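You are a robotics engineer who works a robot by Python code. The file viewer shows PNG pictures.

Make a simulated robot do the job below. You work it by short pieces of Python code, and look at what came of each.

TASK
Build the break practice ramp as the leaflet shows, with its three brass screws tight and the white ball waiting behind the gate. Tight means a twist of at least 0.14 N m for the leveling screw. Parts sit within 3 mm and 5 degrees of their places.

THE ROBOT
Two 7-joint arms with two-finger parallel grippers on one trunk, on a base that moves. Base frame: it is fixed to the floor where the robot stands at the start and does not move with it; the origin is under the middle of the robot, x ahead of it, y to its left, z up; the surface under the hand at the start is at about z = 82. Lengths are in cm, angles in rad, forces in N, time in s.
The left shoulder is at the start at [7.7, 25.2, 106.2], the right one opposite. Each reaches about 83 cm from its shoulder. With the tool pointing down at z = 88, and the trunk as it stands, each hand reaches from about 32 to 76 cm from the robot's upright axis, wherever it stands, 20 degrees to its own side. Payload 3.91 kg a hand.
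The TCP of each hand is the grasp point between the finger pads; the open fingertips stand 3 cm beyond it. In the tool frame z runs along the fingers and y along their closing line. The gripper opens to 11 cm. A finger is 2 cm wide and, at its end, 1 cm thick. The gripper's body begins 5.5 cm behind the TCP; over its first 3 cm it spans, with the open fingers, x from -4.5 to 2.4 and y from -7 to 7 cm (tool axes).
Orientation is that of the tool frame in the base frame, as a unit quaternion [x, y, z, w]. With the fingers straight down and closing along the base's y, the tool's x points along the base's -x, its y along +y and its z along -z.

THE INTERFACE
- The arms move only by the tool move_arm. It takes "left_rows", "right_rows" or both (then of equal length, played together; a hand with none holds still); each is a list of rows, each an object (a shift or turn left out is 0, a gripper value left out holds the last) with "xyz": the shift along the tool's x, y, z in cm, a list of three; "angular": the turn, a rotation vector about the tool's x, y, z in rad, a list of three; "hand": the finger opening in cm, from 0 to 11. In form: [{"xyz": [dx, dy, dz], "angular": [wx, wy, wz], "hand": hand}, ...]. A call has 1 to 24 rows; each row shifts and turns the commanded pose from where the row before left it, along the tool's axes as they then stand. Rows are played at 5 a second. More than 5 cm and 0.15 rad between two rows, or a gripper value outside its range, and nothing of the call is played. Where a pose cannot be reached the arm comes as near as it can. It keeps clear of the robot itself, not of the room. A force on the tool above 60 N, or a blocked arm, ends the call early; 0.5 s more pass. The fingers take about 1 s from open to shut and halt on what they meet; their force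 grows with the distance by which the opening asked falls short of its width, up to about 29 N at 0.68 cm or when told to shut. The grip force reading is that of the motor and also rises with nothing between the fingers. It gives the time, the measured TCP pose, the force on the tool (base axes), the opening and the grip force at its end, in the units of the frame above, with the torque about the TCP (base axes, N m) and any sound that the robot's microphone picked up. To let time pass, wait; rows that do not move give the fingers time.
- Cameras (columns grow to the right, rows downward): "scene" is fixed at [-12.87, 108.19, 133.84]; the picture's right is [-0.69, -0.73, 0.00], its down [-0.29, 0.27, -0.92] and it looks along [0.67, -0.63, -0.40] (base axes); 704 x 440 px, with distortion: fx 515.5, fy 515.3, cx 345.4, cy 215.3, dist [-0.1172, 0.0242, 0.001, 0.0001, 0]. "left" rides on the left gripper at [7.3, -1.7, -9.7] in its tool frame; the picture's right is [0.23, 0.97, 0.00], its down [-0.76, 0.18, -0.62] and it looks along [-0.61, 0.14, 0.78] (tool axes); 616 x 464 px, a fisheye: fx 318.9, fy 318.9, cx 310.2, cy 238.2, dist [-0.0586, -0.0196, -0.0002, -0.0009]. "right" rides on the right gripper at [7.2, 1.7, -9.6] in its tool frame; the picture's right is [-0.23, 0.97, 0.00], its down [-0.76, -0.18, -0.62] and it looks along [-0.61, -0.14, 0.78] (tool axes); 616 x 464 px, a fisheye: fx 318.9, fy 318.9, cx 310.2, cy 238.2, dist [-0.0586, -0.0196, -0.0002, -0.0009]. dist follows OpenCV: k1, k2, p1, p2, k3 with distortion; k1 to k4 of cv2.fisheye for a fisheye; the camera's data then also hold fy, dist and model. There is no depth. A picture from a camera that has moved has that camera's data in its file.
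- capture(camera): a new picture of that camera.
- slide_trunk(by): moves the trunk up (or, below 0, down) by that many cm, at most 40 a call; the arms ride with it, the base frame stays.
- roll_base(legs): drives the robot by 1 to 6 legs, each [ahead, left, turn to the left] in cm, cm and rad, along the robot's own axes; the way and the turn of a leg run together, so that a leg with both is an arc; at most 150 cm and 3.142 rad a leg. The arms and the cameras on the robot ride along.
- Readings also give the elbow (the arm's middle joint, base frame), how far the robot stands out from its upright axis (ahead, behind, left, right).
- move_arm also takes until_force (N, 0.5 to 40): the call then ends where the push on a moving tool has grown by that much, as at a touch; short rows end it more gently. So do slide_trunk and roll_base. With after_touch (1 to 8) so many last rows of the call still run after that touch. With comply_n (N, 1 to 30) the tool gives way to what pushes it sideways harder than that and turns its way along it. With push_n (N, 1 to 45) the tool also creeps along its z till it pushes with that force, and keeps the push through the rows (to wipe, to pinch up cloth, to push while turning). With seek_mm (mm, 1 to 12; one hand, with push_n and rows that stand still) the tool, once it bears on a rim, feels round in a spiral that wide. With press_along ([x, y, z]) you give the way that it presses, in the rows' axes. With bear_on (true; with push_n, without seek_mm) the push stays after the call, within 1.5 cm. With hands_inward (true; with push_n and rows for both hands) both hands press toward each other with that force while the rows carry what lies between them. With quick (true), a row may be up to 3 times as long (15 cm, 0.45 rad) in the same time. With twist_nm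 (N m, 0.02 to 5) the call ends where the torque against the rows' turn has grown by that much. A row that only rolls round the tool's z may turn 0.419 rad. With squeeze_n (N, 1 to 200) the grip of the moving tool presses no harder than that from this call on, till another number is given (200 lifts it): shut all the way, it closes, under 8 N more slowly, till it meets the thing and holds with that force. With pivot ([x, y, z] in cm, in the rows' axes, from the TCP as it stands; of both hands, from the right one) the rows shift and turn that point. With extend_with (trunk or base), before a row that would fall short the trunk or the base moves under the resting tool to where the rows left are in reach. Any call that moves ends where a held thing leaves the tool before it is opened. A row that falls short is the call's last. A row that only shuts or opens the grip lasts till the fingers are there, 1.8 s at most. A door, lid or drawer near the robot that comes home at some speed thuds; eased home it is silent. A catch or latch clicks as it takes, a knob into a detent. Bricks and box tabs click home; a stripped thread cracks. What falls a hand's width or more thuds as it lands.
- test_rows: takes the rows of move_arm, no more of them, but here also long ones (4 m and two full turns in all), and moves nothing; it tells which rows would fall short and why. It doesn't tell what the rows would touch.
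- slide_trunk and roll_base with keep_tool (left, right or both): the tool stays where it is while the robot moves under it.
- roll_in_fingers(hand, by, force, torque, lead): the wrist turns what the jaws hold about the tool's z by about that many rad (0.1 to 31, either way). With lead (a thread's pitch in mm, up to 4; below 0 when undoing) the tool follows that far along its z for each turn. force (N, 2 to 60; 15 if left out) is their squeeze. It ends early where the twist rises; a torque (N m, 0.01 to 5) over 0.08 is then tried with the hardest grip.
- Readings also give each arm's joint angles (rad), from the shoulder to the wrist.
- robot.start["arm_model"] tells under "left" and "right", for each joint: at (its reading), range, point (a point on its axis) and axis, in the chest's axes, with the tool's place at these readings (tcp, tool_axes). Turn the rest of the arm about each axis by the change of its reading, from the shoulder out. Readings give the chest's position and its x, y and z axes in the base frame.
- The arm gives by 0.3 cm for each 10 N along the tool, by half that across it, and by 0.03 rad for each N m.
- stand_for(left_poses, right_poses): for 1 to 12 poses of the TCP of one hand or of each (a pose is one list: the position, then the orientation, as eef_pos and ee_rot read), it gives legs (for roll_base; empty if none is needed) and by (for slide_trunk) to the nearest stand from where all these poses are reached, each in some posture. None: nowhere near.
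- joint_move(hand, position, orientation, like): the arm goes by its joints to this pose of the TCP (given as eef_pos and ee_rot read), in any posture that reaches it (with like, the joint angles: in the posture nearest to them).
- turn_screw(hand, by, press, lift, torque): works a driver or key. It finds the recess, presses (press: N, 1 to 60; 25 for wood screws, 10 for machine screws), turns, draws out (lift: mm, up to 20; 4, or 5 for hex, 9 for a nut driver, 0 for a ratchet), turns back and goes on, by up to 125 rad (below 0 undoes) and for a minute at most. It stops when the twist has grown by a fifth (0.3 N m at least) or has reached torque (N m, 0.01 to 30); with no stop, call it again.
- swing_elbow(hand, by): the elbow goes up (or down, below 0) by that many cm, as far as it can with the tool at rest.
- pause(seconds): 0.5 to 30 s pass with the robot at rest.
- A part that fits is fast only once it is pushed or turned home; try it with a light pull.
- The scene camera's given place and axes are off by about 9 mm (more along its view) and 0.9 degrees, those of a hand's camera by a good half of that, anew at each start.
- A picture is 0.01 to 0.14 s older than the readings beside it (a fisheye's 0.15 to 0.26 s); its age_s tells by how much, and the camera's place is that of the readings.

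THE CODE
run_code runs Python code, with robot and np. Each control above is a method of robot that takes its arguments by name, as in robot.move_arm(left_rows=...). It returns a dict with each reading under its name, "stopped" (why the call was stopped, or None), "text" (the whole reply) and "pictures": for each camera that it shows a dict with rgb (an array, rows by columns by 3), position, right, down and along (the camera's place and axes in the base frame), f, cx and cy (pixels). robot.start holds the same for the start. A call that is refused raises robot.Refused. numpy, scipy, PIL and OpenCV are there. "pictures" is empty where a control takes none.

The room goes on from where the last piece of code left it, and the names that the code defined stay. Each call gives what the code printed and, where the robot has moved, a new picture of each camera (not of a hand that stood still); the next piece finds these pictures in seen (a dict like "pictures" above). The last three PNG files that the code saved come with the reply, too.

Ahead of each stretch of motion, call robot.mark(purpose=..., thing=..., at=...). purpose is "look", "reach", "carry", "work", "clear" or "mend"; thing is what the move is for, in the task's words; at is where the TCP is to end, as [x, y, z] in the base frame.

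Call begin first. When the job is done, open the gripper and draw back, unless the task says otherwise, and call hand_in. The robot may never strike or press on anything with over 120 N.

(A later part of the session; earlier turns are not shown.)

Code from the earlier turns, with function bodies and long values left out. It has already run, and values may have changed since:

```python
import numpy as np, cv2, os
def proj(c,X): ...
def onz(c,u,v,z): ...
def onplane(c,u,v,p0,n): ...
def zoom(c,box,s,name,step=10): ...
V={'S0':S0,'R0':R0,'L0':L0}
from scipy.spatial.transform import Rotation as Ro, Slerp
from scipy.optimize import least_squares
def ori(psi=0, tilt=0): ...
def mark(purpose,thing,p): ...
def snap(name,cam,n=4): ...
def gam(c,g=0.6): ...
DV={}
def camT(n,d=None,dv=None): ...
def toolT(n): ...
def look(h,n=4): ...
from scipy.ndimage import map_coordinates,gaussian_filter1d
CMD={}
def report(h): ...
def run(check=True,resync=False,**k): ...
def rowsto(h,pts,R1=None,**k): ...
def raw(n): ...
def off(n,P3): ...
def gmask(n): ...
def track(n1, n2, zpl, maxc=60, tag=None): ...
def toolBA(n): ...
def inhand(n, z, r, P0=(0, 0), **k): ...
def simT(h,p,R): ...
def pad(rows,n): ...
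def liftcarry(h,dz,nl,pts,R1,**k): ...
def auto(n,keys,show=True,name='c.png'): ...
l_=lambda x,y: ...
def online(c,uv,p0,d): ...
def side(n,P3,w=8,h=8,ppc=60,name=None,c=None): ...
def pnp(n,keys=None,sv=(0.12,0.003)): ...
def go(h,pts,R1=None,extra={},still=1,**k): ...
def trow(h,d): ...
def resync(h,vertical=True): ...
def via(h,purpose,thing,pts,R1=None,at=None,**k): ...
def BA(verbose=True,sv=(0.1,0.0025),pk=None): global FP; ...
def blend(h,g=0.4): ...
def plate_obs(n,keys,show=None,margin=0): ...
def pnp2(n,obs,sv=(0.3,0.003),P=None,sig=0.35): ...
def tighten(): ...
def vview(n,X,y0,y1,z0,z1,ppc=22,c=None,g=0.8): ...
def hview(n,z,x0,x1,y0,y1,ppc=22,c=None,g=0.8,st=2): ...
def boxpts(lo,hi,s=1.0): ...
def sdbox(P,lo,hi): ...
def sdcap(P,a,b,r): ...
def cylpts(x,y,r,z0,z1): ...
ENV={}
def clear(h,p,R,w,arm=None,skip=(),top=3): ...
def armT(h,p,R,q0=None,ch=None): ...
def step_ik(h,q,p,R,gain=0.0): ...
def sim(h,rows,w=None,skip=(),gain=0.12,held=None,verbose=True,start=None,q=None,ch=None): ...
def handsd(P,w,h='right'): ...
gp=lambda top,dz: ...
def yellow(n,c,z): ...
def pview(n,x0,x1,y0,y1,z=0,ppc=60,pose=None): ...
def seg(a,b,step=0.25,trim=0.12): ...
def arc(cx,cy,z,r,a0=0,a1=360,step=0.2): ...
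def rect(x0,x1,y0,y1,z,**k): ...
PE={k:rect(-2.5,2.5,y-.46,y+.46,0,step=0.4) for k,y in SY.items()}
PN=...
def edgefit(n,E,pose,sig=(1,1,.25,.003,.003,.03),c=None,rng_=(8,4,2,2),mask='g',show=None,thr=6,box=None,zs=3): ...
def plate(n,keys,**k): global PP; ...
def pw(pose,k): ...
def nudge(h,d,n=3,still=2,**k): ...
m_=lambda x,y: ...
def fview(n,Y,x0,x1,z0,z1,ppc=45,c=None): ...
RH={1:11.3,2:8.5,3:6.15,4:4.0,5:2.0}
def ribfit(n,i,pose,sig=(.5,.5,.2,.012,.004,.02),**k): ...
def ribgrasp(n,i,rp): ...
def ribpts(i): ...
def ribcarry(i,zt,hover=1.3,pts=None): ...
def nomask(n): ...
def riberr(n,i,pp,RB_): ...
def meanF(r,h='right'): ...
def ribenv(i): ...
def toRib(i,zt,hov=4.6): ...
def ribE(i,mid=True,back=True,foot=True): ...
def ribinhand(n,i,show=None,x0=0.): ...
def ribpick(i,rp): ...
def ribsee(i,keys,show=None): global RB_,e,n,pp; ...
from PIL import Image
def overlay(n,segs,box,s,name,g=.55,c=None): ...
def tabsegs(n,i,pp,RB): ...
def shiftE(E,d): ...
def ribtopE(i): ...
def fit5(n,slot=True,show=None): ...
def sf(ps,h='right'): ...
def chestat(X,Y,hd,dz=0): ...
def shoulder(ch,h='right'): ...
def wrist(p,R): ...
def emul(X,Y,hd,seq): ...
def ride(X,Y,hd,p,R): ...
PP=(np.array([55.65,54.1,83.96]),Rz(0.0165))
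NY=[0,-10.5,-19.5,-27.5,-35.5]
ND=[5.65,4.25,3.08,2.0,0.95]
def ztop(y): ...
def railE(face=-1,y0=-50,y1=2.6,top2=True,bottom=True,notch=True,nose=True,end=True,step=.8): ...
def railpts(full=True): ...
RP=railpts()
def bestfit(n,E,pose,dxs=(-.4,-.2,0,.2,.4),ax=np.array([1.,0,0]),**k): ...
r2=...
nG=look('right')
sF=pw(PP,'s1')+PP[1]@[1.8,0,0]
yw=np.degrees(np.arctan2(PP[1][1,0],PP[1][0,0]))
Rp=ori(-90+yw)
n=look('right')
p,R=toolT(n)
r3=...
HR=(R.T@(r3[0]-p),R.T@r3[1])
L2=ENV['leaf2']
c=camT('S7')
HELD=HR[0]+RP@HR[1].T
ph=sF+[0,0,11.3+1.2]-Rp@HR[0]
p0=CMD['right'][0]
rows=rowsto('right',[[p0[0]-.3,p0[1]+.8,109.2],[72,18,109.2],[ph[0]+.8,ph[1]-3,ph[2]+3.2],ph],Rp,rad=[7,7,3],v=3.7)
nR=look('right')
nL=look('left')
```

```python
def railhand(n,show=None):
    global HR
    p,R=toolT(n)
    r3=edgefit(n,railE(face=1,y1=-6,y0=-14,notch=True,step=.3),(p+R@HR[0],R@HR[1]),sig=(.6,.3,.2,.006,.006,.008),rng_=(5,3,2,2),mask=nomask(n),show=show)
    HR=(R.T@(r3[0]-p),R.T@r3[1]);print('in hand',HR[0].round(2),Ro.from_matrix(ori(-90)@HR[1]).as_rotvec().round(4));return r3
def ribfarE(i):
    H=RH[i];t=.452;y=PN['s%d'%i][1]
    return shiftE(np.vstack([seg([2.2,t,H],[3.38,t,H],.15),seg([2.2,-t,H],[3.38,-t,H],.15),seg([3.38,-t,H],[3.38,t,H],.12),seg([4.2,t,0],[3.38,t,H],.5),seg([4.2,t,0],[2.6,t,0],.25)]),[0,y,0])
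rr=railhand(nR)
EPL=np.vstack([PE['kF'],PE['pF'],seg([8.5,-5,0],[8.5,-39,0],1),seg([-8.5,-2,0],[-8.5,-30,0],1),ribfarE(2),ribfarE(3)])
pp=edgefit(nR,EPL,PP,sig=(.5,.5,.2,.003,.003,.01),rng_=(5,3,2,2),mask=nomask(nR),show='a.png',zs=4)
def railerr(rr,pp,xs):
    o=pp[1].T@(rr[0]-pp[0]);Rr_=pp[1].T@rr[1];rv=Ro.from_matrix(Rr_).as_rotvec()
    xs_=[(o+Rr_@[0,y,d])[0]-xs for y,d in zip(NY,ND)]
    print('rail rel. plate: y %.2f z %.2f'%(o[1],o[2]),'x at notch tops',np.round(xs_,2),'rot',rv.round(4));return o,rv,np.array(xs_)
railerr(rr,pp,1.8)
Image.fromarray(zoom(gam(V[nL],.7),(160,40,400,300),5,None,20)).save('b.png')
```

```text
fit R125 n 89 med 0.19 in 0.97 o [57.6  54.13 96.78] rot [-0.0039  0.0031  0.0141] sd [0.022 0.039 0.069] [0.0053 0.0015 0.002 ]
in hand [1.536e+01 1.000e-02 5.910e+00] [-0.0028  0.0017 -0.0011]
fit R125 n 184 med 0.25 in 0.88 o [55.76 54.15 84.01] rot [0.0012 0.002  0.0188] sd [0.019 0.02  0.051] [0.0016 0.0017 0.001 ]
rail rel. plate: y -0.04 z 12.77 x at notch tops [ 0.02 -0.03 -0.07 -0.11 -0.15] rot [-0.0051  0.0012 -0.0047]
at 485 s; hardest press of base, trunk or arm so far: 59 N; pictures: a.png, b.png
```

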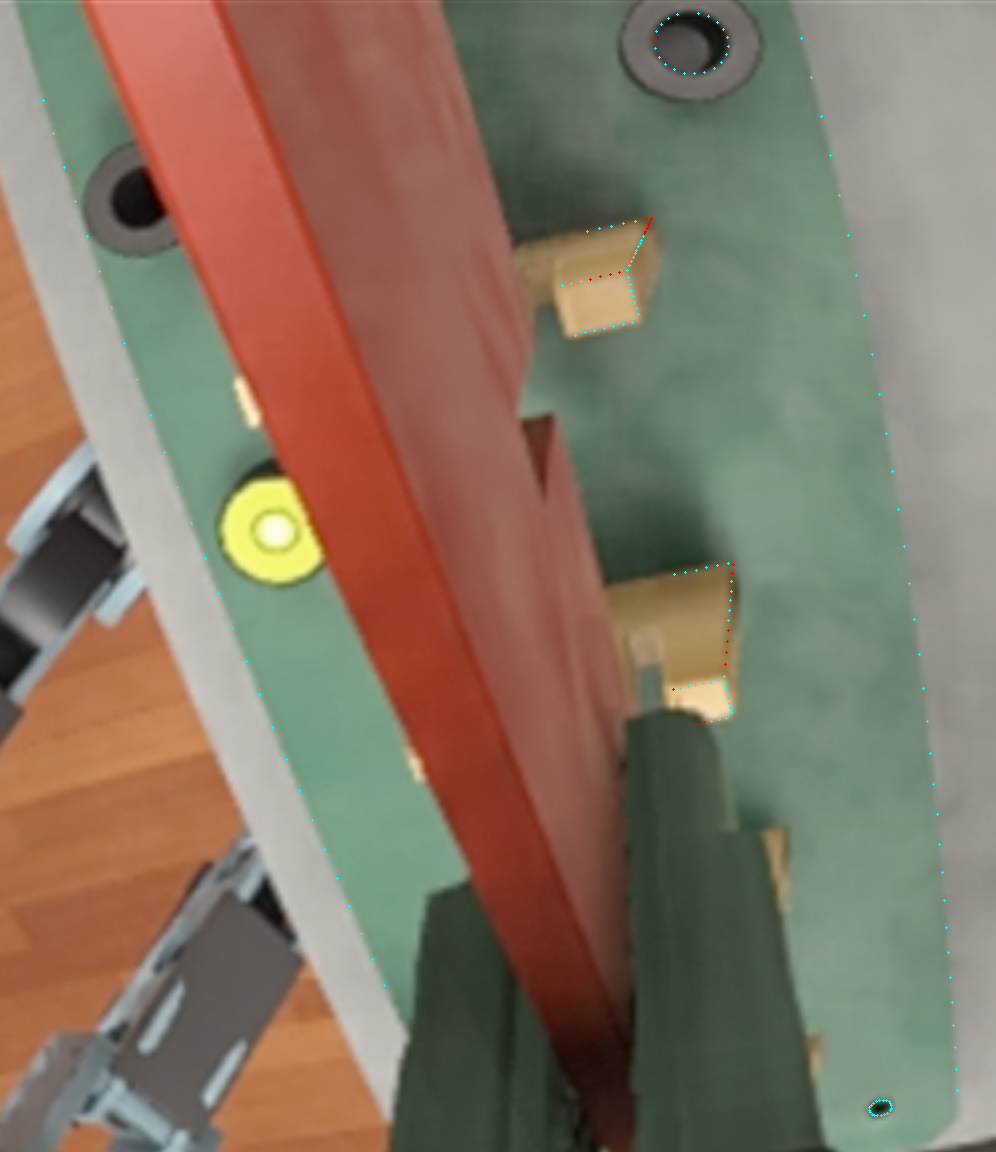

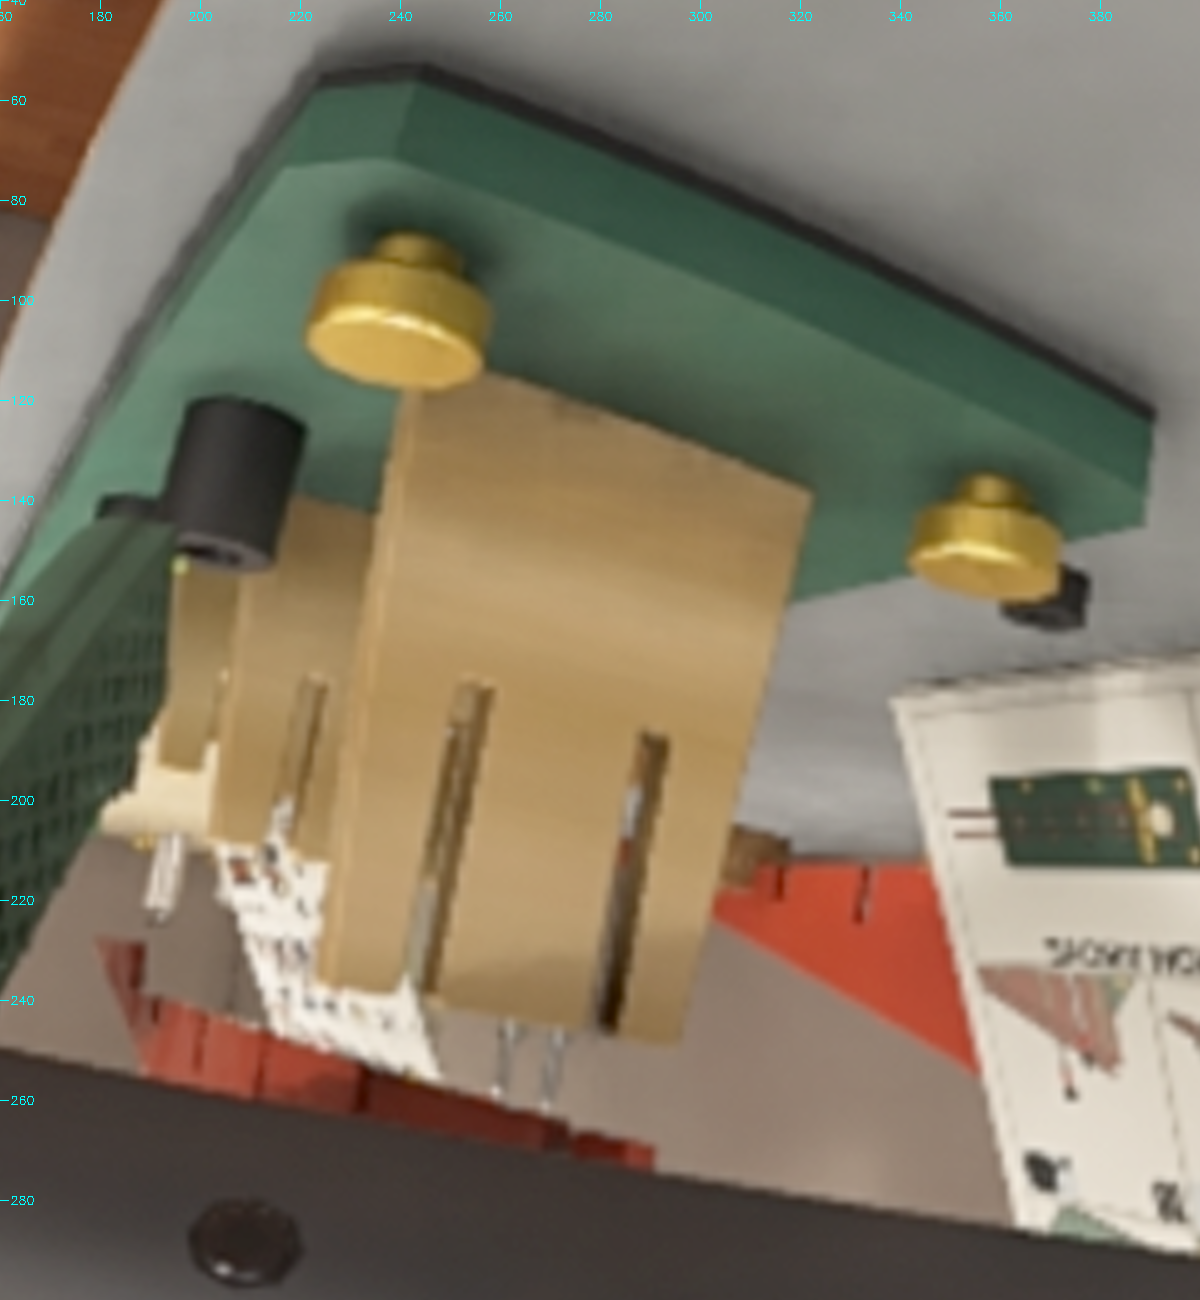

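```python
def trow2(h,d,rv):
    R=CMD[h][1];return {'xyz':[float(x) for x in R.T@np.array(d,float)],'angular':[float(x) for x in R.T@np.array(rv,float)]}
rows=[trow2('right',[0.03,0.02,-0.3],[0.002,0,0.003]),trow2('right',[0.01,0.01,-0.4],[0.001,0,0.002])]+[trow('right',[0,0,-0.4])]*14+[trow('right',[0,0,-0.3]),{},{}]
r=run(right_rows=rows,until_force=6,check=False)
nR=look('right');nL=look('left');DV[nL]=DV['L15'].copy();print(nR,nL)
rr=railhand(nR)
EPL=np.vstack([PE['kF'],PE['pF'],seg([8.5,-5,0],[8.5,-39,0],1),seg([-8.5,-2,0],[-8.5,-30,0],1),ribfarE(2),ribfarE(3)])
pp=edgefit(nR,EPL,PP,sig=(.5,.5,.2,.003,.003,.01),rng_=(5,3,2,2),mask=nomask(nR),show='a.png',zs=4);railerr(rr,pp,1.8)
Image.fromarray(zoom(gam(V[nL],.7),(160,40,400,300),5,None,20)).save('b.png')
```

```text
t 489.2 stopped: None
  right T [57.69 38.96 96.01] yaw -88.7 z [ 0.  0. -1.] F [ 0.5  0.2 -1.4] M [-0.01  0.02  0.  ] w 0.58 g 28.4 q [ 1.9   0.14 -1.62  1.8  -1.63  1.53  0.54] el [ 72.  11. 116.]
  | right joints allow a turn about the tool's z of: [2.443, -3.491]
  | hardest press of base, trunk or arm so far: 59 N
  | stops so far: 1
  seen [57.63 38.72 95.92] cmd [57.73 38.88 95.97] d [-0.1  -0.16 -0.05] eef d [-0.04  0.08  0.04] rot d [-0.0036  0.0013  0.0011]
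R127 L128
fit R127 n 89 med 0.14 in 1.00 o [57.28 54.06 90.02] rot [-0.0024  0.0035  0.0217] sd [0.021 0.035 0.067] [0.0052 0.0014 0.002 ]
in hand [1.535e+01 1.000e-02 5.880e+00] [-0.0018  0.0022 -0.0009]
fit R127 n 138 med 0.19 in 0.76 o [55.67 54.05 83.98] rot [0.0019 0.0041 0.0175] sd [0.018 0.018 0.038] [0.0017 0.0014 0.0011]
rail rel. plate: y 0.00 z 6.05 x at notch tops [-0.21 -0.17 -0.13 -0.09 -0.06] rot [-0.0044 -0.0006  0.0042]
at 489 s; hardest press of base, trunk or arm so far: 59 N; pictures: scene, right, a.png, b.png
```

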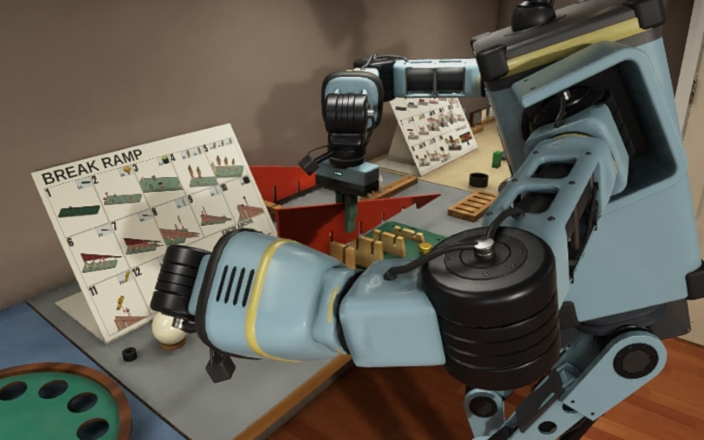

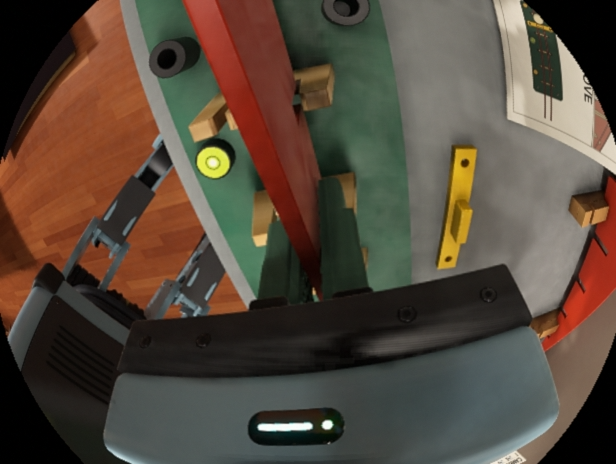

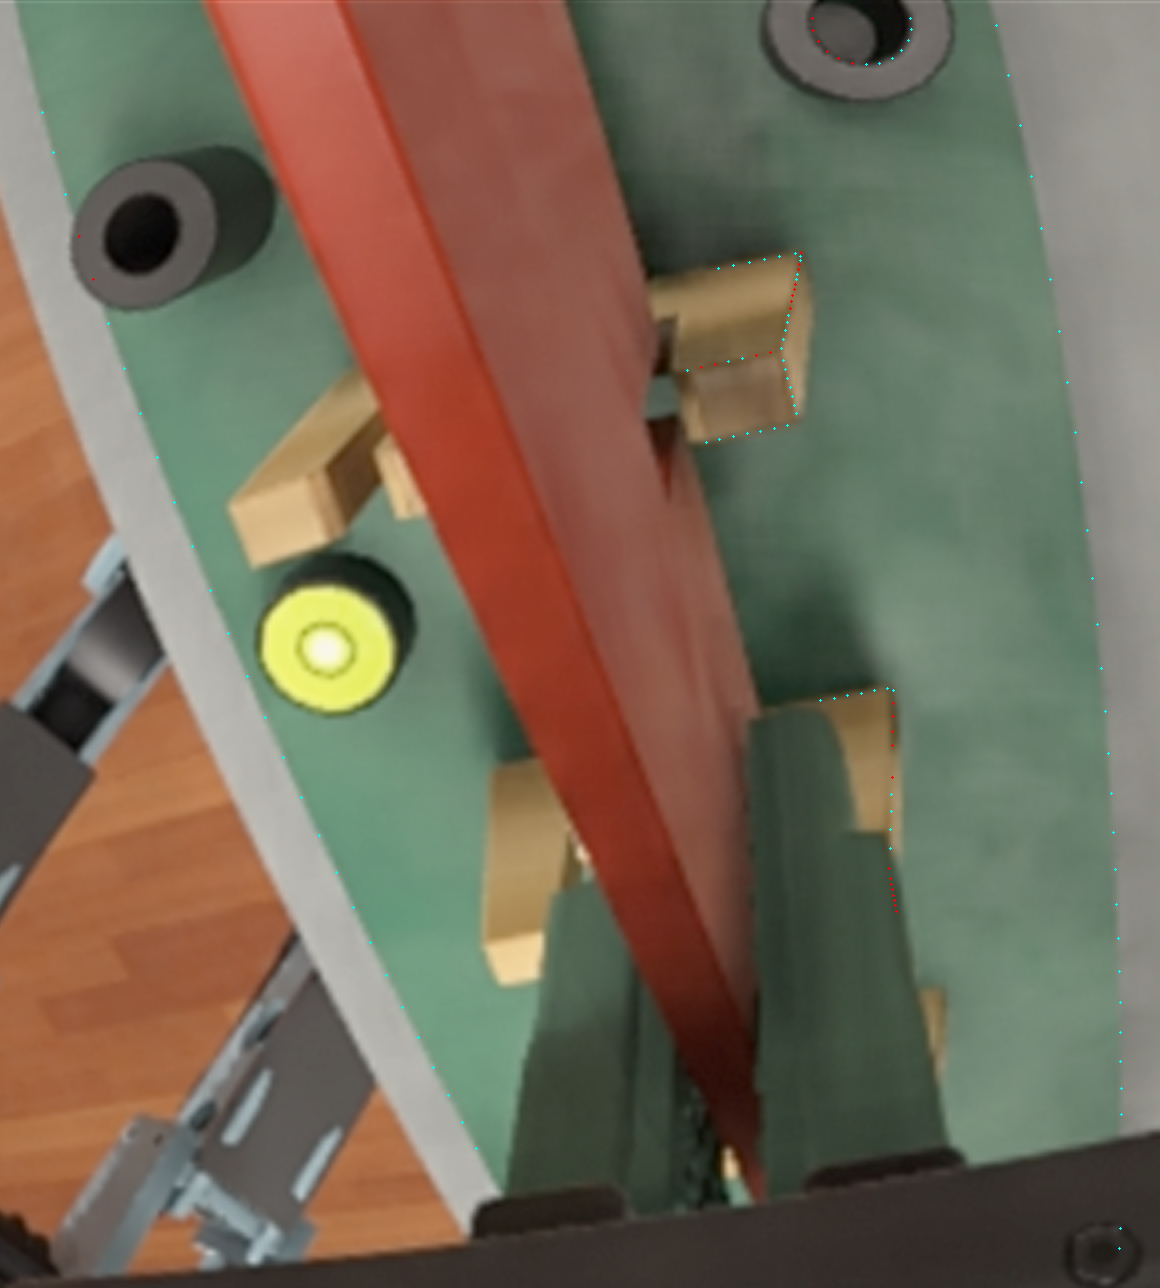

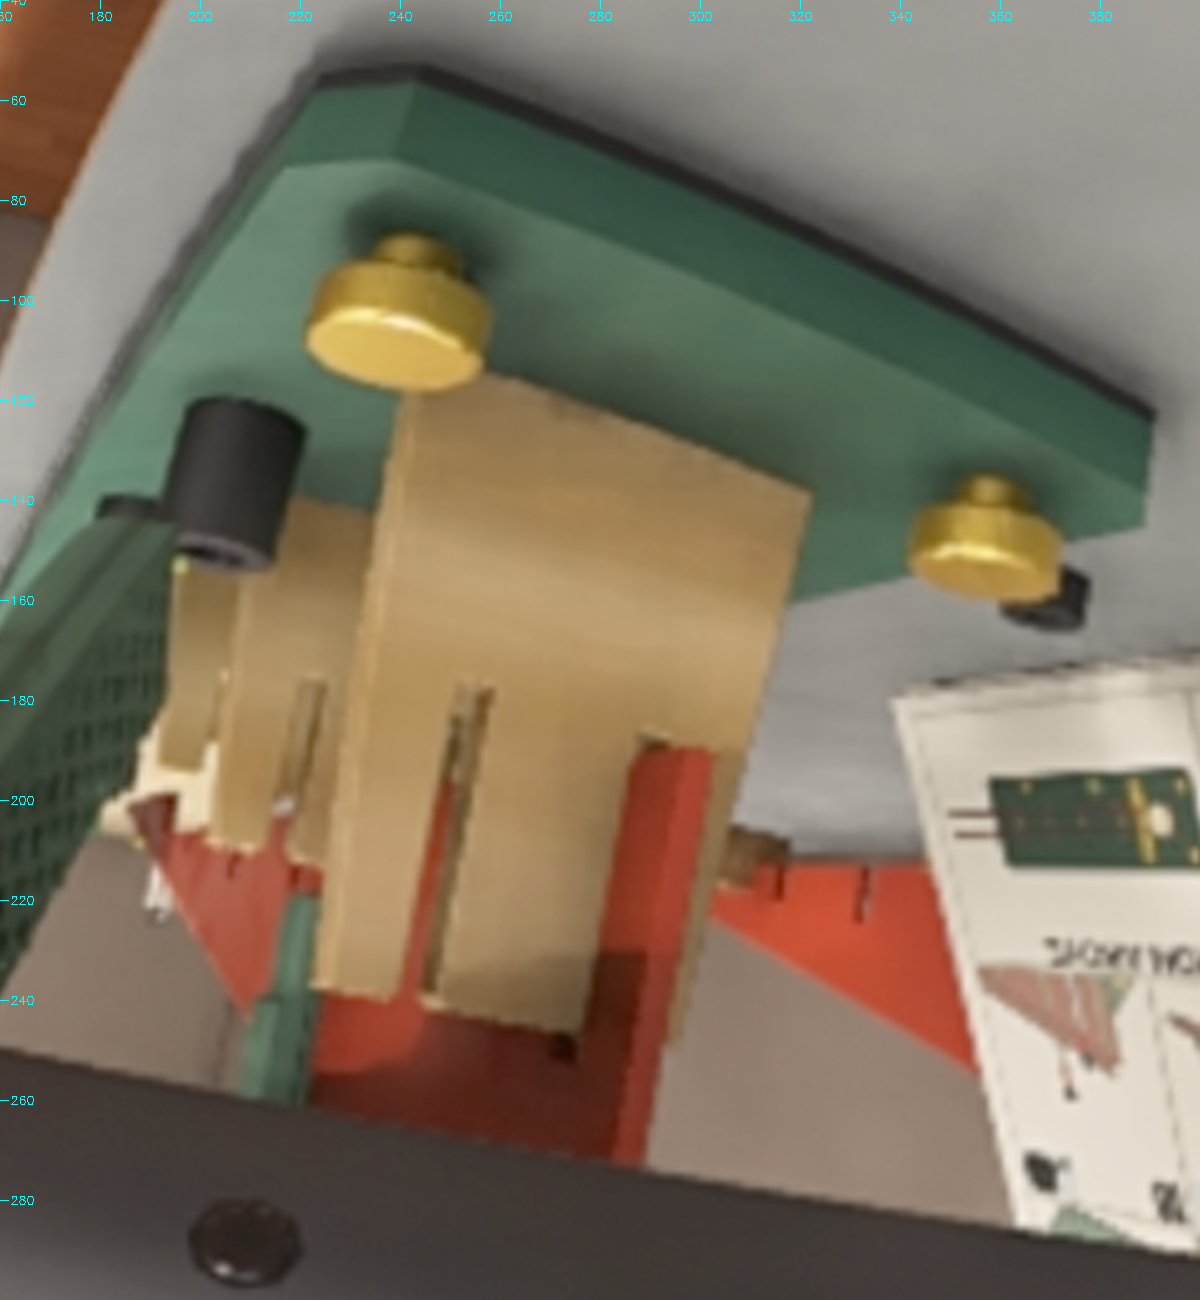

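```python
def ribfaceE(i,parts=('nearside','farside','top','slotN','slotF','foot'),t=.452):
    H=RH[i];y=PN['s%d'%i][1]+t;E=[]
    if 'nearside' in parts:E.append(seg([-4.2+.82*.3,y-2*t,H*.3],[-3.38,y-2*t,H],.4))
    if 'farside' in parts:E.append(seg([4.2,y,0],[3.38,y,H],.4))
    if 'top' in parts:E+=[seg([-3.38,y,H],[-2.15,y,H],.2),seg([-1.45,y,H],[1.45,y,H],.3)]
    if 'topN' in parts:E+=[seg([-3.38,y,H],[-2.15,y,H],.2)]
    if 'foot' in parts:E.append(seg([-1.5,y,0],[4.2,y,0],.4))
    for k,x in(('slotN',-1.8),('slotF',1.8)):
        if k in parts:E+=[seg([x-.35,y,H/2],[x-.35,y,H],.3),seg([x+.35,y,H/2],[x+.35,y,H],.3),seg([x-.3,y,H/2],[x+.3,y,H/2],.15)]
    return np.vstack(E)
EL=np.vstack([ribfaceE(1),ribfaceE(2,('nearside','topN','slotN')),ribfaceE(3,('topN',)),seg([-7.3,6.5,0],[7.3,6.5,0],.6),seg([-8.5,5,0],[-8.5,-20,0],1.)])
pL=edgefit('L120',EL,PP,sig=(1,1,.5,.02,.02,.02),rng_=(6,4,3,2,2),mask=nomask('L120'),show='a.png',zs=5,c=camT('L120'))
```

```text
fit L120 n 262 med 0.25 in 0.82 o [55.96 53.9  83.87] rot [0.0021 0.0013 0.0196] sd [0.022 0.048 0.021] [0.0021 0.0023 0.0018]
at 489 s; hardest press of base, trunk or arm so far: 59 N; pictures: a.png
```

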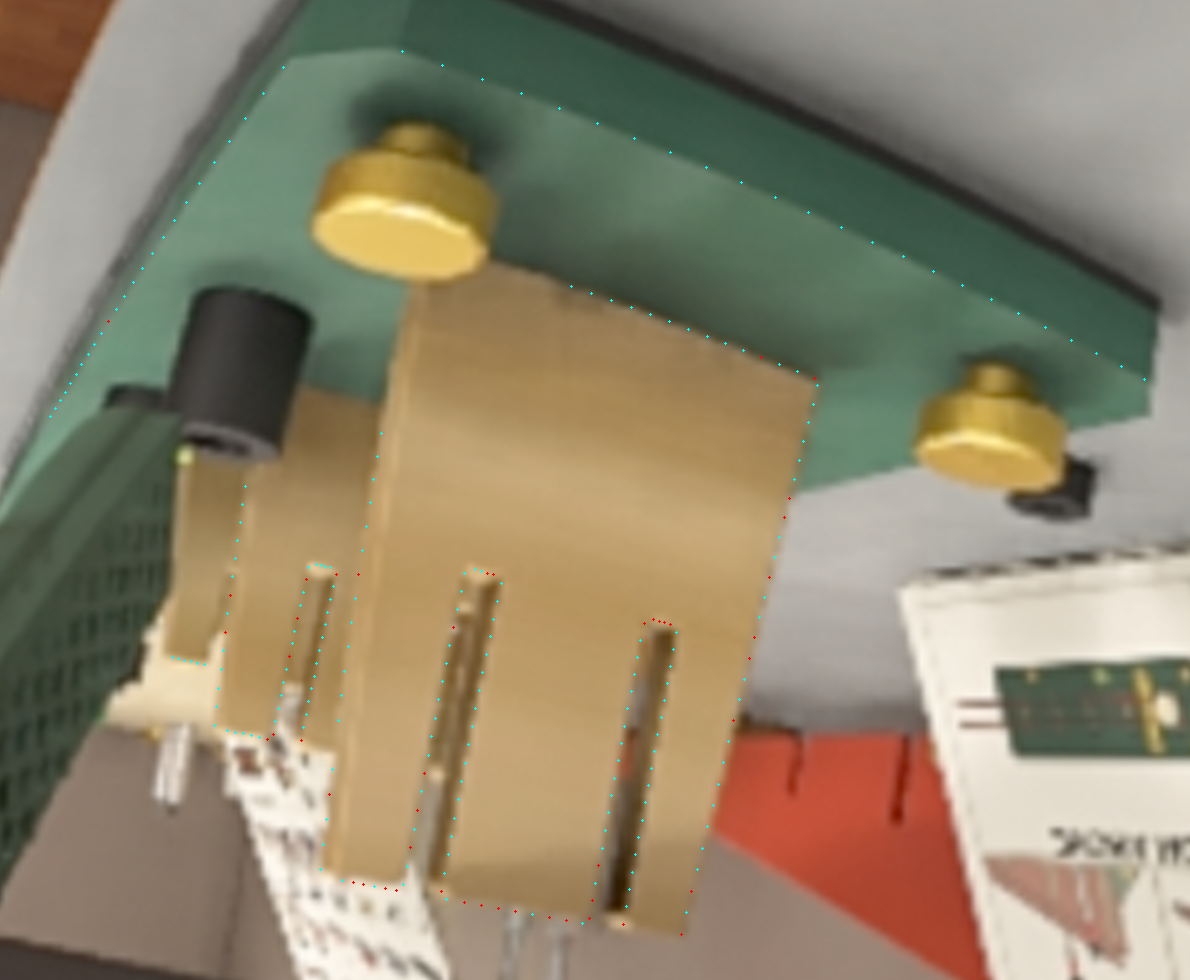

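```python
def inframe(c,pose):
    o=dict(c);o['position']=pose[1].T@(c['position']-pose[0])
    for k in('right','down','along'):o[k]=pose[1].T@c[k]
    return o
def edgefitM(views,pose,sig,rng_=(5,3,2,2),thr=6,show=None,zs=4):
    imgs=[cv2.GaussianBlur(V[v[0]]['rgb'].astype(np.float32),(0,0),0.6) for v in views]
    o0,R0=np.array(pose[0],float),pose[1];x=np.zeros(6);sig=np.array(sig,float)
    def P(x):return o0+x[:3],Ro.from_rotvec(x[3:]).as_matrix()@R0
    for r in rng_:
        o,R=P(x);D=[]
        for (n,c,E),img in zip(views,imgs):
            X=o+E[:,:3]@R.T;uv=proj(c,X);tt=proj(c,X+0.02*E[:,3:6]@R.T)-uv;tt/=np.linalg.norm(tt,axis=1)[:,None]+1e-12;nn=np.c_[-tt[:,1],tt[:,0]]
            ok=(uv[:,0]>3)&(uv[:,0]<img.shape[1]-4)&(uv[:,1]>3)&(uv[:,1]<img.shape[0]-4)
            s=np.arange(-r-.5,r+.51,0.125);Q=uv[:,None]+s[None,:,None]*nn[:,None]
            pr=np.stack([map_coordinates(img[...,k],[Q[...,1],Q[...,0]],order=3 if r<=2 else 1,mode='nearest') for k in range(3)],-1)
            g=np.linalg.norm(np.gradient(gaussian_filter1d(pr,2,axis=1),0.125,axis=1),axis=2)
            loc=np.zeros_like(g,bool);loc[:,1:-1]=(g[:,1:-1]>=g[:,:-2])&(g[:,1:-1]>=g[:,2:])
            sc=np.where(loc,np.sqrt(g)*np.exp(-(s/(r*1.2))**2),0);j=sc.argmax(1);ok&=(sc.max(1)>0)&(g[np.arange(len(j)),j]>thr)
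            D.append((c,E[ok,:3],(uv+s[j][:,None]*nn)[ok],nn[ok]))
        def res(y):
            o,R=P(y);return [((proj(c,o+X@R.T)-tg)*nn).sum(1) for c,X,tg,nn in D]
        def f(y):
            e=np.concatenate(res(y));k=max(0.45,r/5);return np.r_[np.sign(e)*k*np.sqrt(np.log1p((e/k)**2))/0.8,y/sig]
        q=least_squares(f,x,x_scale=[.1]*3+[.003]*3);x=q.x
    o,R=P(x);es=res(x);sd=np.sqrt(np.diag(np.linalg.inv(q.jac.T@q.jac)))
    print('fitM',[(v[0],len(e),round(float(np.median(np.abs(e))),2),round(float((np.abs(e)<.7).mean()),2)) for v,e in zip(views,es)],'o',o.round(2),'rot',Ro.from_matrix(R).as_rotvec().round(4),'sd',sd[:3].round(3),sd[3:].round(4))
    if show:
        ims=[]
        for v,(c,X,tg,nn),e in zip(views,D,es):
            u=proj(c,o+X@R.T);bx=(max(0,int(u[:,0].min())-10),max(0,int(u[:,1].min())-10),int(u[:,0].max())+10,int(u[:,1].max())+10)
            z=min(8,900/(bx[3]-bx[1]));im=zoom(gam(V[v[0]],.7),bx,z,None,0).copy()
            for p_,ee in zip(u,e):cv2.circle(im,(int(round((p_[0]-bx[0])*z)),int(round((p_[1]-bx[1])*z))),1,(0,255,255) if abs(ee)<.7 else (255,255,0),-1)
            ims.append(im)
        H=max(i.shape[0] for i in ims);Image.fromarray(np.hstack([np.pad(i,((0,H-i.shape[0]),(0,6),(0,0))) for i in ims])).save(show)
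    return o,R
CL=inframe(camT('L120'),pL)
def ribnearE(i):
    H=RH[i];t=.452;y=PN['s%d'%i][1]
    return shiftE(np.vstack([seg([-2.3,t,H],[-3.38,t,H],.15),seg([-2.3,-t,H],[-3.38,-t,H],.15),seg([-3.38,-t,H],[-3.38,t,H],.12),seg([-4.2,t,0],[-3.38,t,H],.5)]),[0,y,0])
EPR=np.vstack([PE['kN'],seg([8.5,-6,0],[8.5,-33,0],1),seg([-8.5,-2,0],[-8.5,-4,0],1),seg([-8.5,-10,0],[-8.5,-30,0],1),ribfarE(2),ribnearE(2),ribnearE(3),arc([5.8,-6,3],1.4,200,340) if False else PE['kF']])
pp=edgefit(nR,EPR,pp,sig=(.5,.5,.2,.003,.003,.01),rng_=(4,3,2,2),mask=nomask(nR),show='a.png',zs=4)
CR=inframe(raw(nR),pp)
def railLE(zmax=7.0):
    return np.vstack([seg([-.3,2.6,.2],[-.3,2.6,zmax],.25),seg([.3,2.6,.2],[.3,2.6,zmax],.25),seg([-.3,.5,.3],[-.3,.5,5],.3),seg([-.3,.7,0],[-.3,2.5,0],.2),seg([-.25,2.6,0],[.25,2.6,0],.1),seg([-.3,-42.2,-1.75],[-.3,-42.2,0],.3),seg([.3,-50,ztop(-50)],[.3,-30,ztop(-30)],1),seg([-.3,-43,-1.75],[-.3,-52,-1.75],1)])
o,rv,xs=railerr(rr,pp,1.8)
rj=edgefitM([(nR,CR,railE(face=1,y1=-6,y0=-14,notch=True,step=.3)),(nL,CL,railLE())],(o,Ro.from_rotvec(rv).as_matrix()),sig=(.5,.3,.3,.01,.006,.01),show='b.png')
railerr(rj,(np.zeros(3),np.eye(3)),1.8);
```

```text
fit R127 n 198 med 0.25 in 0.83 o [55.67 54.07 84.02] rot [0.0036 0.0038 0.0166] sd [0.015 0.013 0.027] [0.0016 0.0013 0.0009]
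rail rel. plate: y -0.01 z 6.01 x at notch tops [-0.21 -0.16 -0.11 -0.07 -0.03] rot [-0.006  -0.0002  0.0051]
fitM [('R127', 89, 0.13, 1.0), ('L128', 115, 0.38, 0.64)] o [1.59 0.   6.05] rot [-0.0052  0.0003  0.0047] sd [0.011 0.021 0.035] [0.0017 0.0011 0.001 ]
rail rel. plate: y 0.00 z 6.05 x at notch tops [-0.2  -0.16 -0.11 -0.08 -0.04] rot [-0.0052  0.0003  0.0047]
at 489 s; hardest press of base, trunk or arm so far: 59 N; pictures: a.png, b.png
```

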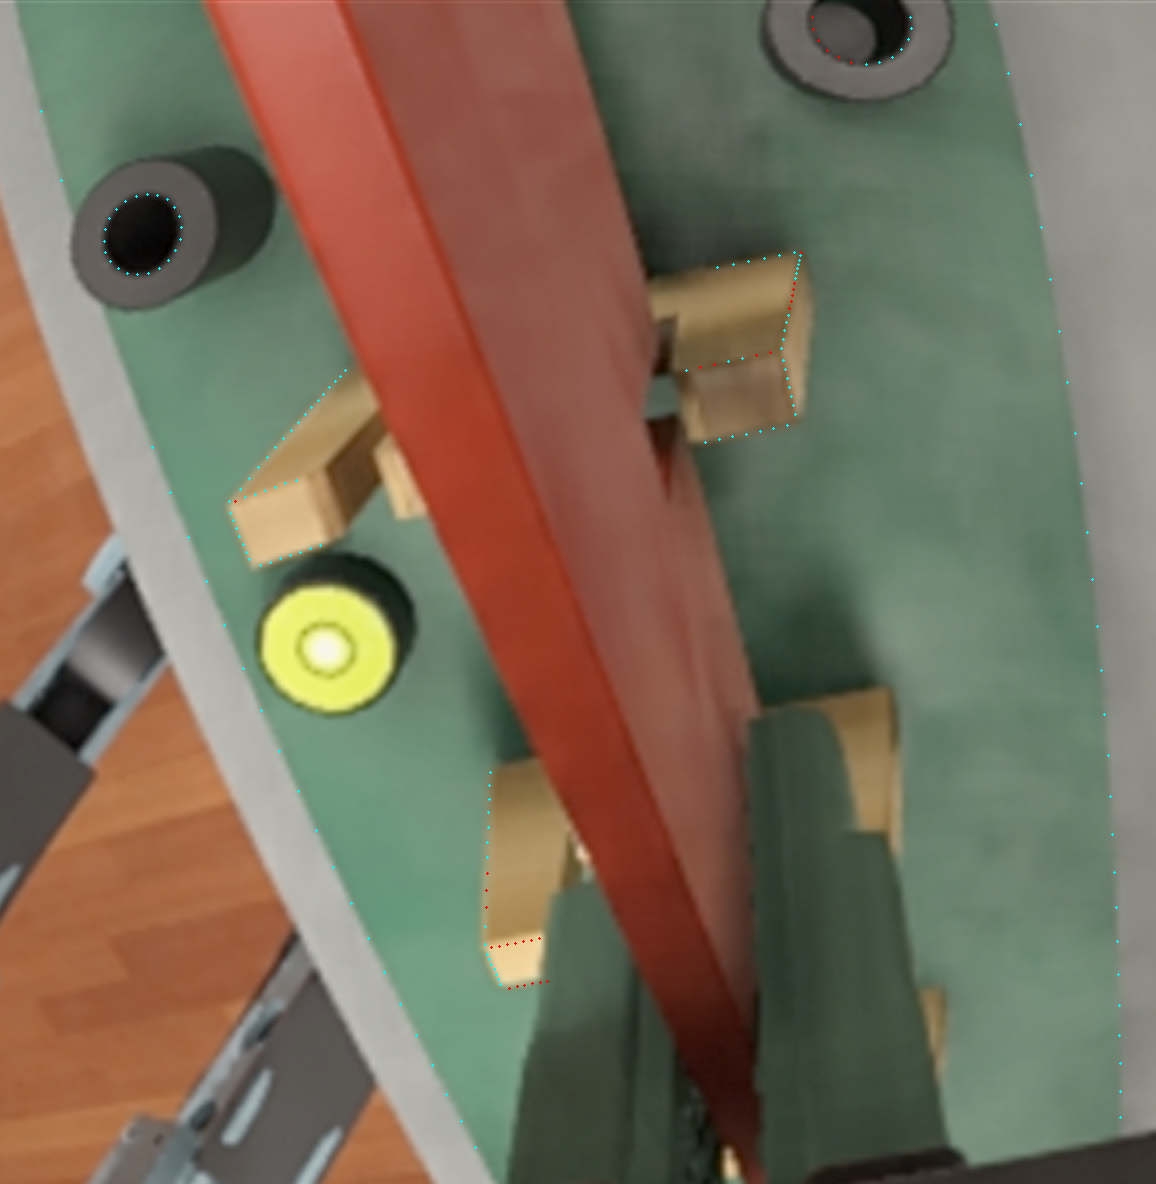

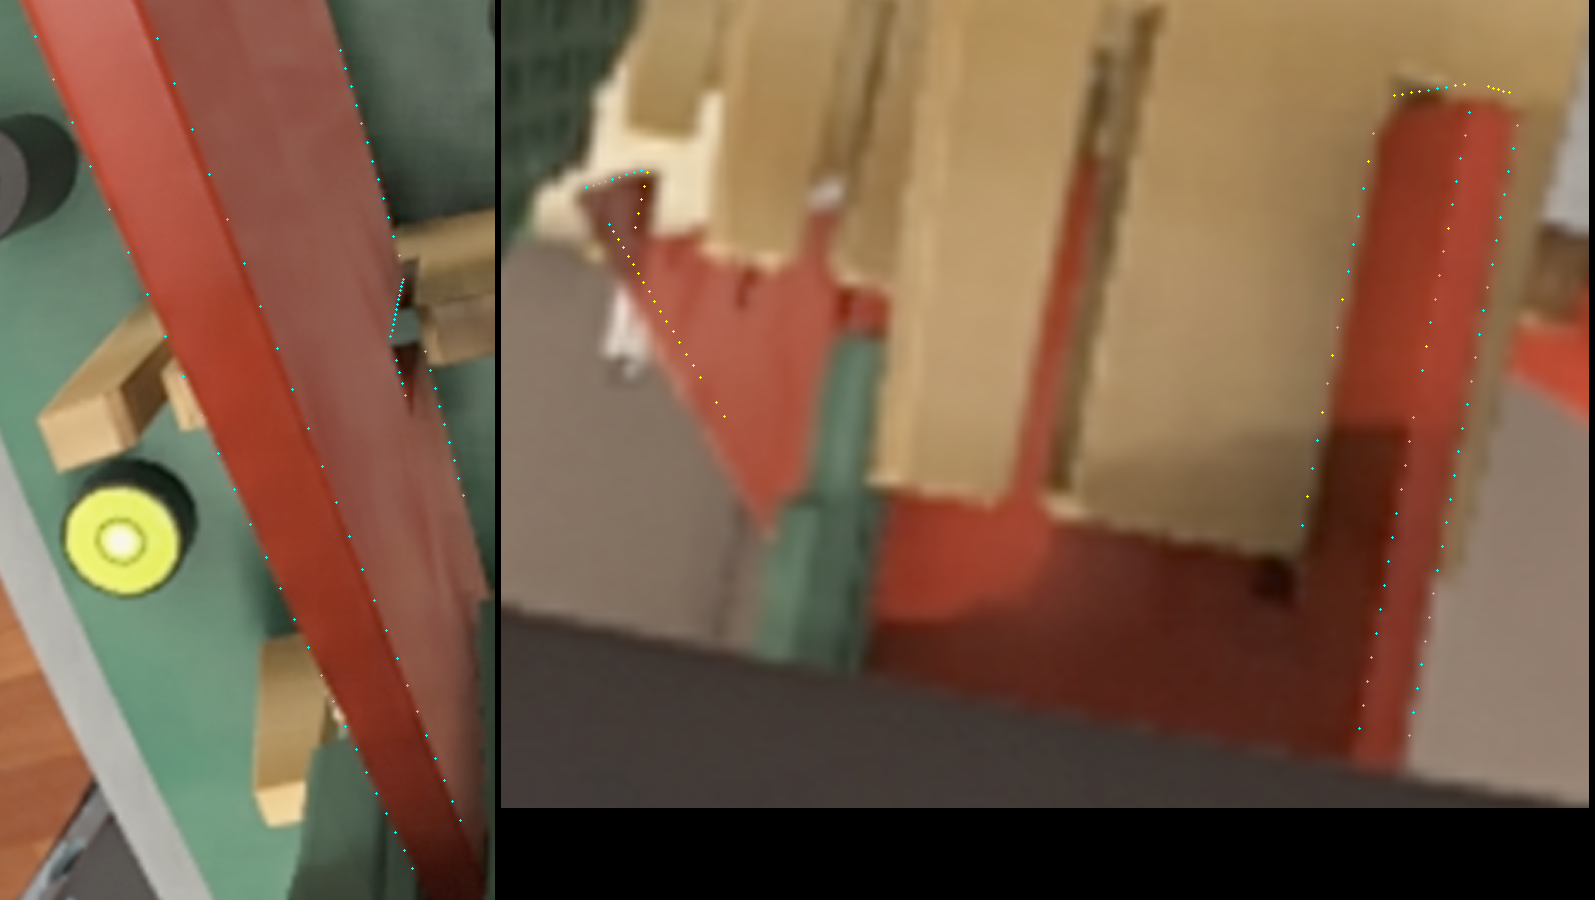

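```python
def railsee(xs,EP=None,show=None,zmax=7.):
    global nR,nL,pp,rj,CR
    nR=look('right');nL=look('left');DV[nL]=DV['L15'].copy()
    rr=railhand(nR)
    pp=edgefit(nR,EPR if EP is None else EP,pp,sig=(.5,.5,.2,.003,.003,.01),rng_=(5,3,2,2),mask=nomask(nR))
    CR=inframe(raw(nR),pp);o,rv,x_=railerr(rr,pp,xs)
    EE=np.vstack([seg([-.3,2.6,.2],[-.3,2.6,zmax],.25),seg([.3,2.6,.2],[.3,2.6,zmax],.25)])
    rj=edgefitM([(nR,CR,railE(face=1,y1=-6,y0=-14,notch=True,step=.3)),(nL,CL,EE)],(o,Ro.from_rotvec(rv).as_matrix()),sig=(.5,.3,.3,.01,.006,.01),show=show)
    return railerr(rj,(np.zeros(3),np.eye(3)),xs)
run(right_rows=[trow2('right',[0.07,0,-0.05],[0.001,0,-0.0015]),trow2('right',[0.03,0,-0.08],[0.001,0,-0.001]),{},{}],check=False)
railsee(1.8);
```

```text
t 490.1 stopped: None
  right T [57.81 38.94 95.92] yaw -88.7 z [ 0.  0. -1.] F [-1.3  0.5 -1. ] M [0.03 0.02 0.04] w 0.58 g 28.8 q [ 1.9   0.15 -1.62  1.8  -1.63  1.53  0.53] el [ 71.  11. 116.]
  | right joints allow a turn about the tool's z of: [2.443, -3.491]
  | hardest press of base, trunk or arm so far: 59 N
  | stops so far: 1
  seen [57.85 38.73 95.85] cmd [57.83 38.88 95.84] d [ 0.02 -0.15  0.01] eef d [-0.02  0.06  0.08] rot d [-0.0057  0.0028  0.0052]
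fit R129 n 89 med 0.14 in 0.96 o [57.47 54.13 90.  ] rot [-0.0011  0.0056  0.0231] sd [0.021 0.037 0.066] [0.0053 0.0014 0.002 ]
in hand [1.541e+01 1.000e-02 5.840e+00] [-0.0004  0.0027 -0.0011]
fit R129 n 198 med 0.25 in 0.81 o [55.69 54.11 84.08] rot [0.0044 0.0051 0.0178] sd [0.015 0.013 0.028] [0.0016 0.0014 0.0009]
rail rel. plate: y 0.02 z 5.93 x at notch tops [-0.05  0.    0.05  0.09  0.13] rot [-0.0055  0.0005  0.0053]
fitM [('R129', 89, 0.14, 0.94), ('L130', 52, 0.22, 0.94)] o [ 1.74 -0.01  5.91] rot [-0.0065  0.0007  0.0059] sd [0.015 0.024 0.059] [0.006  0.0015 0.0018]
rail rel. plate: y -0.01 z 5.91 x at notch tops [-0.06  0.    0.05  0.1   0.15] rot [-0.0065  0.0007  0.0059]
at 490 s; hardest press of base, trunk or arm so far: 59 N; pictures: scene
```

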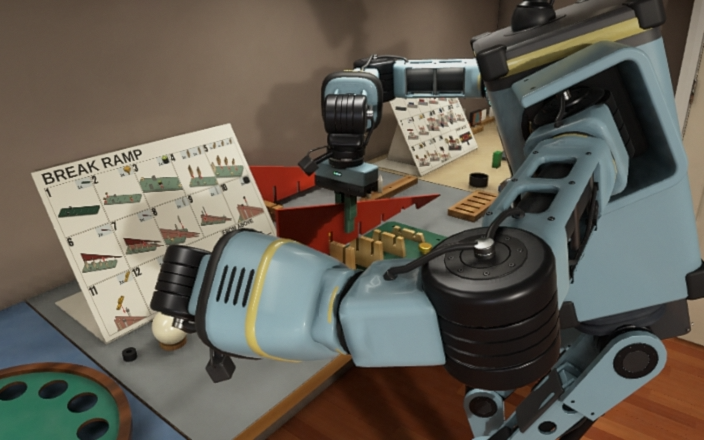

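```python
rows=[trow2('right',[-0.01,0,-0.15],[0.001,0,-0.002]),trow2('right',[0,0,-0.25],[0.001,0,-0.0015])]+[trow('right',[0,0,-0.3])]*20
r=run(right_rows=rows,until_force=8,check=False)
railsee(1.8,show='b.png');
```

```text
t 494.7 stopped: None
  right T [57.72 38.9  89.77] yaw -89.0 z [ 0.001  0.008 -1.   ] F [0.2 2.6 4.7] M [-0.3  -0.04  0.09] w 0.58 g 29.0 q [ 1.81  0.14 -1.7   1.76 -1.75  1.44  0.53] el [ 71.  11. 113.]
  | right joints allow a turn about the tool's z of: [2.618, -3.491]
  | hardest press of base, trunk or arm so far: 59 N
  | stops so far: 1
  seen [57.89 38.71 89.69] cmd [57.82 38.89 89.44] d [ 0.07 -0.18  0.26] eef d [-0.1   0.    0.33] rot d [-0.0008 -0.0011  0.0031]
fit R131 n 61 med 0.12 in 0.97 o [57.61 54.15 83.97] rot [0.0062 0.0025 0.0179] sd [0.022 0.278 0.092] [0.0056 0.0018 0.0021]
in hand [15.4   0.    5.82] [ 0.0001  0.0036 -0.0007]
fit R131 n 159 med 0.24 in 0.79 o [55.75 54.08 83.93] rot [0.0027 0.0033 0.0194] sd [0.014 0.012 0.018] [0.0015 0.001  0.001 ]
rail rel. plate: y 0.03 z 0.04 x at notch tops [0.06 0.04 0.03 0.02 0.01] rot [ 0.0036 -0.0009 -0.0015]
fitM [('R131', 61, 0.13, 0.95), ('L132', 50, 0.25, 0.94)] o [ 1.85 -0.03  0.01] rot [ 0.0026 -0.0005 -0.0013] sd [0.024 0.041 0.069] [0.0076 0.0017 0.0025]
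rail rel. plate: y -0.03 z 0.01 x at notch tops [0.05 0.04 0.03 0.02 0.01] rot [ 0.0026 -0.0005 -0.0013]
at 495 s; hardest press of base, trunk or arm so far: 59 N; pictures: scene, right, b.png
```

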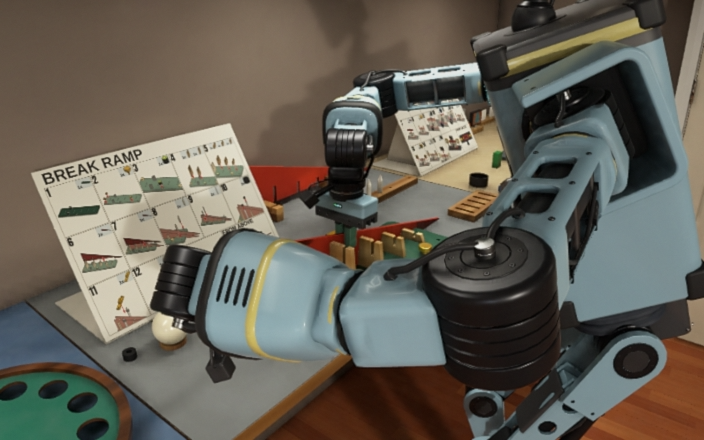

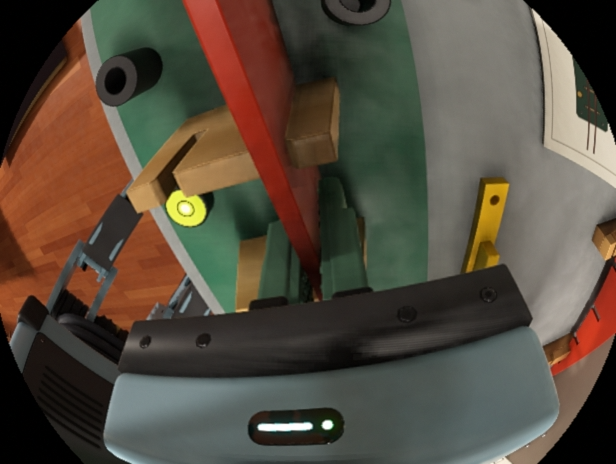

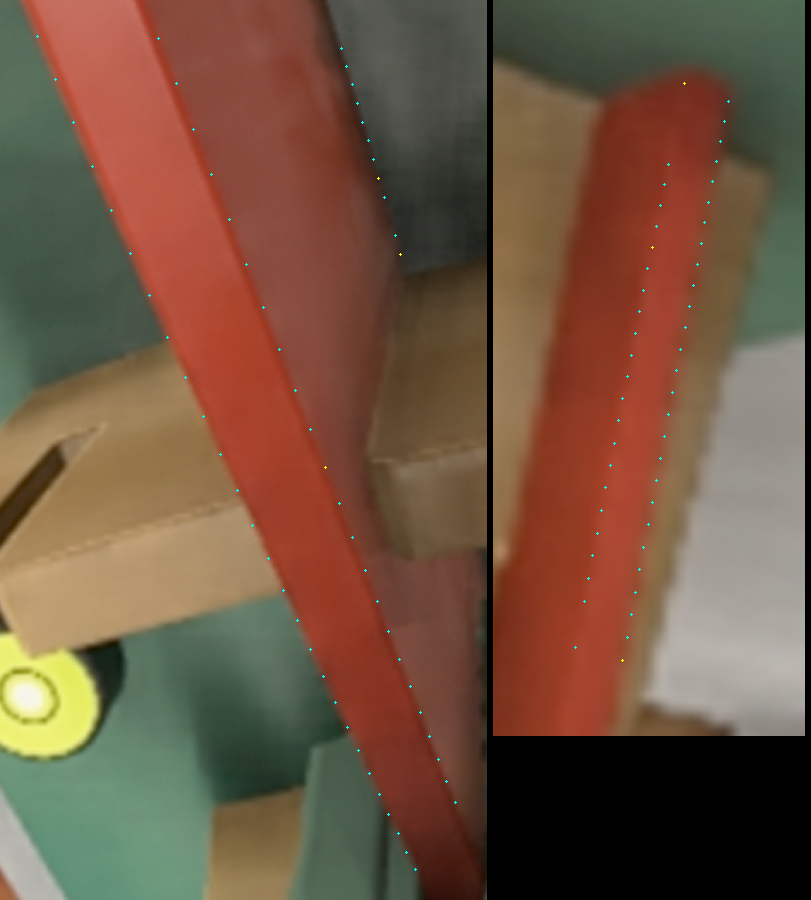

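```python
mark('work','far rail',CMD['right'][0])
r=run(right_rows=[trow('right',[0,0,-0.15])]*3+[{},{}],until_force=14,check=False)
railsee(1.8);
snap('S8','scene');Image.fromarray(zoom(gam(V['S8'],.7),(280,180,460,300),7,None,10)).save('a.png')
Image.fromarray(zoom(gam(V[nL],.7),(160,40,400,300),4,None,20)).save('b.png')
```

```text
t 496.0 stopped: None
  right T [57.71 38.9  89.77] yaw -89.0 z [ 0.001  0.008 -1.   ] F [ 0.4 -2.3 17.8] M [-0.29  0.    0.06] w 0.58 g 28.6 q [ 1.8   0.14 -1.7   1.76 -1.75  1.45  0.53] el [ 71.  11. 113.]
  | right joints allow a turn about the tool's z of: [2.618, -3.491]
  | hardest press of base, trunk or arm so far: 59 N
  | stops so far: 1
  seen [57.89 38.7  89.69] cmd [57.82 38.89 88.99] d [ 0.07 -0.19  0.71] eef d [-0.11  0.    0.78] rot d [-0.0008 -0.0011  0.003 ]
fit R133 n 64 med 0.13 in 0.95 o [57.61 54.11 83.97] rot [0.0071 0.003  0.0176] sd [0.023 0.065 0.068] [0.0056 0.0017 0.0021]
in hand [15.37  0.    5.82] [ 0.0009  0.0041 -0.0009]
fit R133 n 160 med 0.25 in 0.79 o [55.75 54.07 83.93] rot [0.002  0.0046 0.0196] sd [0.014 0.011 0.018] [0.0014 0.001  0.001 ]
rail rel. plate: y 0.00 z 0.05 x at notch tops [ 0.05  0.03  0.02  0.   -0.01] rot [ 0.0051 -0.0016 -0.002 ]
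fitM [('R133', 65, 0.11, 0.89), ('L134', 49, 0.23, 0.98)] o [1.86 0.09 0.08] rot [ 0.0044 -0.0014 -0.0019] sd [0.022 0.038 0.067] [0.0074 0.0017 0.0024]
rail rel. plate: y 0.09 z 0.08 x at notch tops [ 0.05  0.04  0.02  0.01 -0.01] rot [ 0.0044 -0.0014 -0.0019]
at 496 s; hardest press of base, trunk or arm so far: 59 N; pictures: scene, a.png, b.png
```

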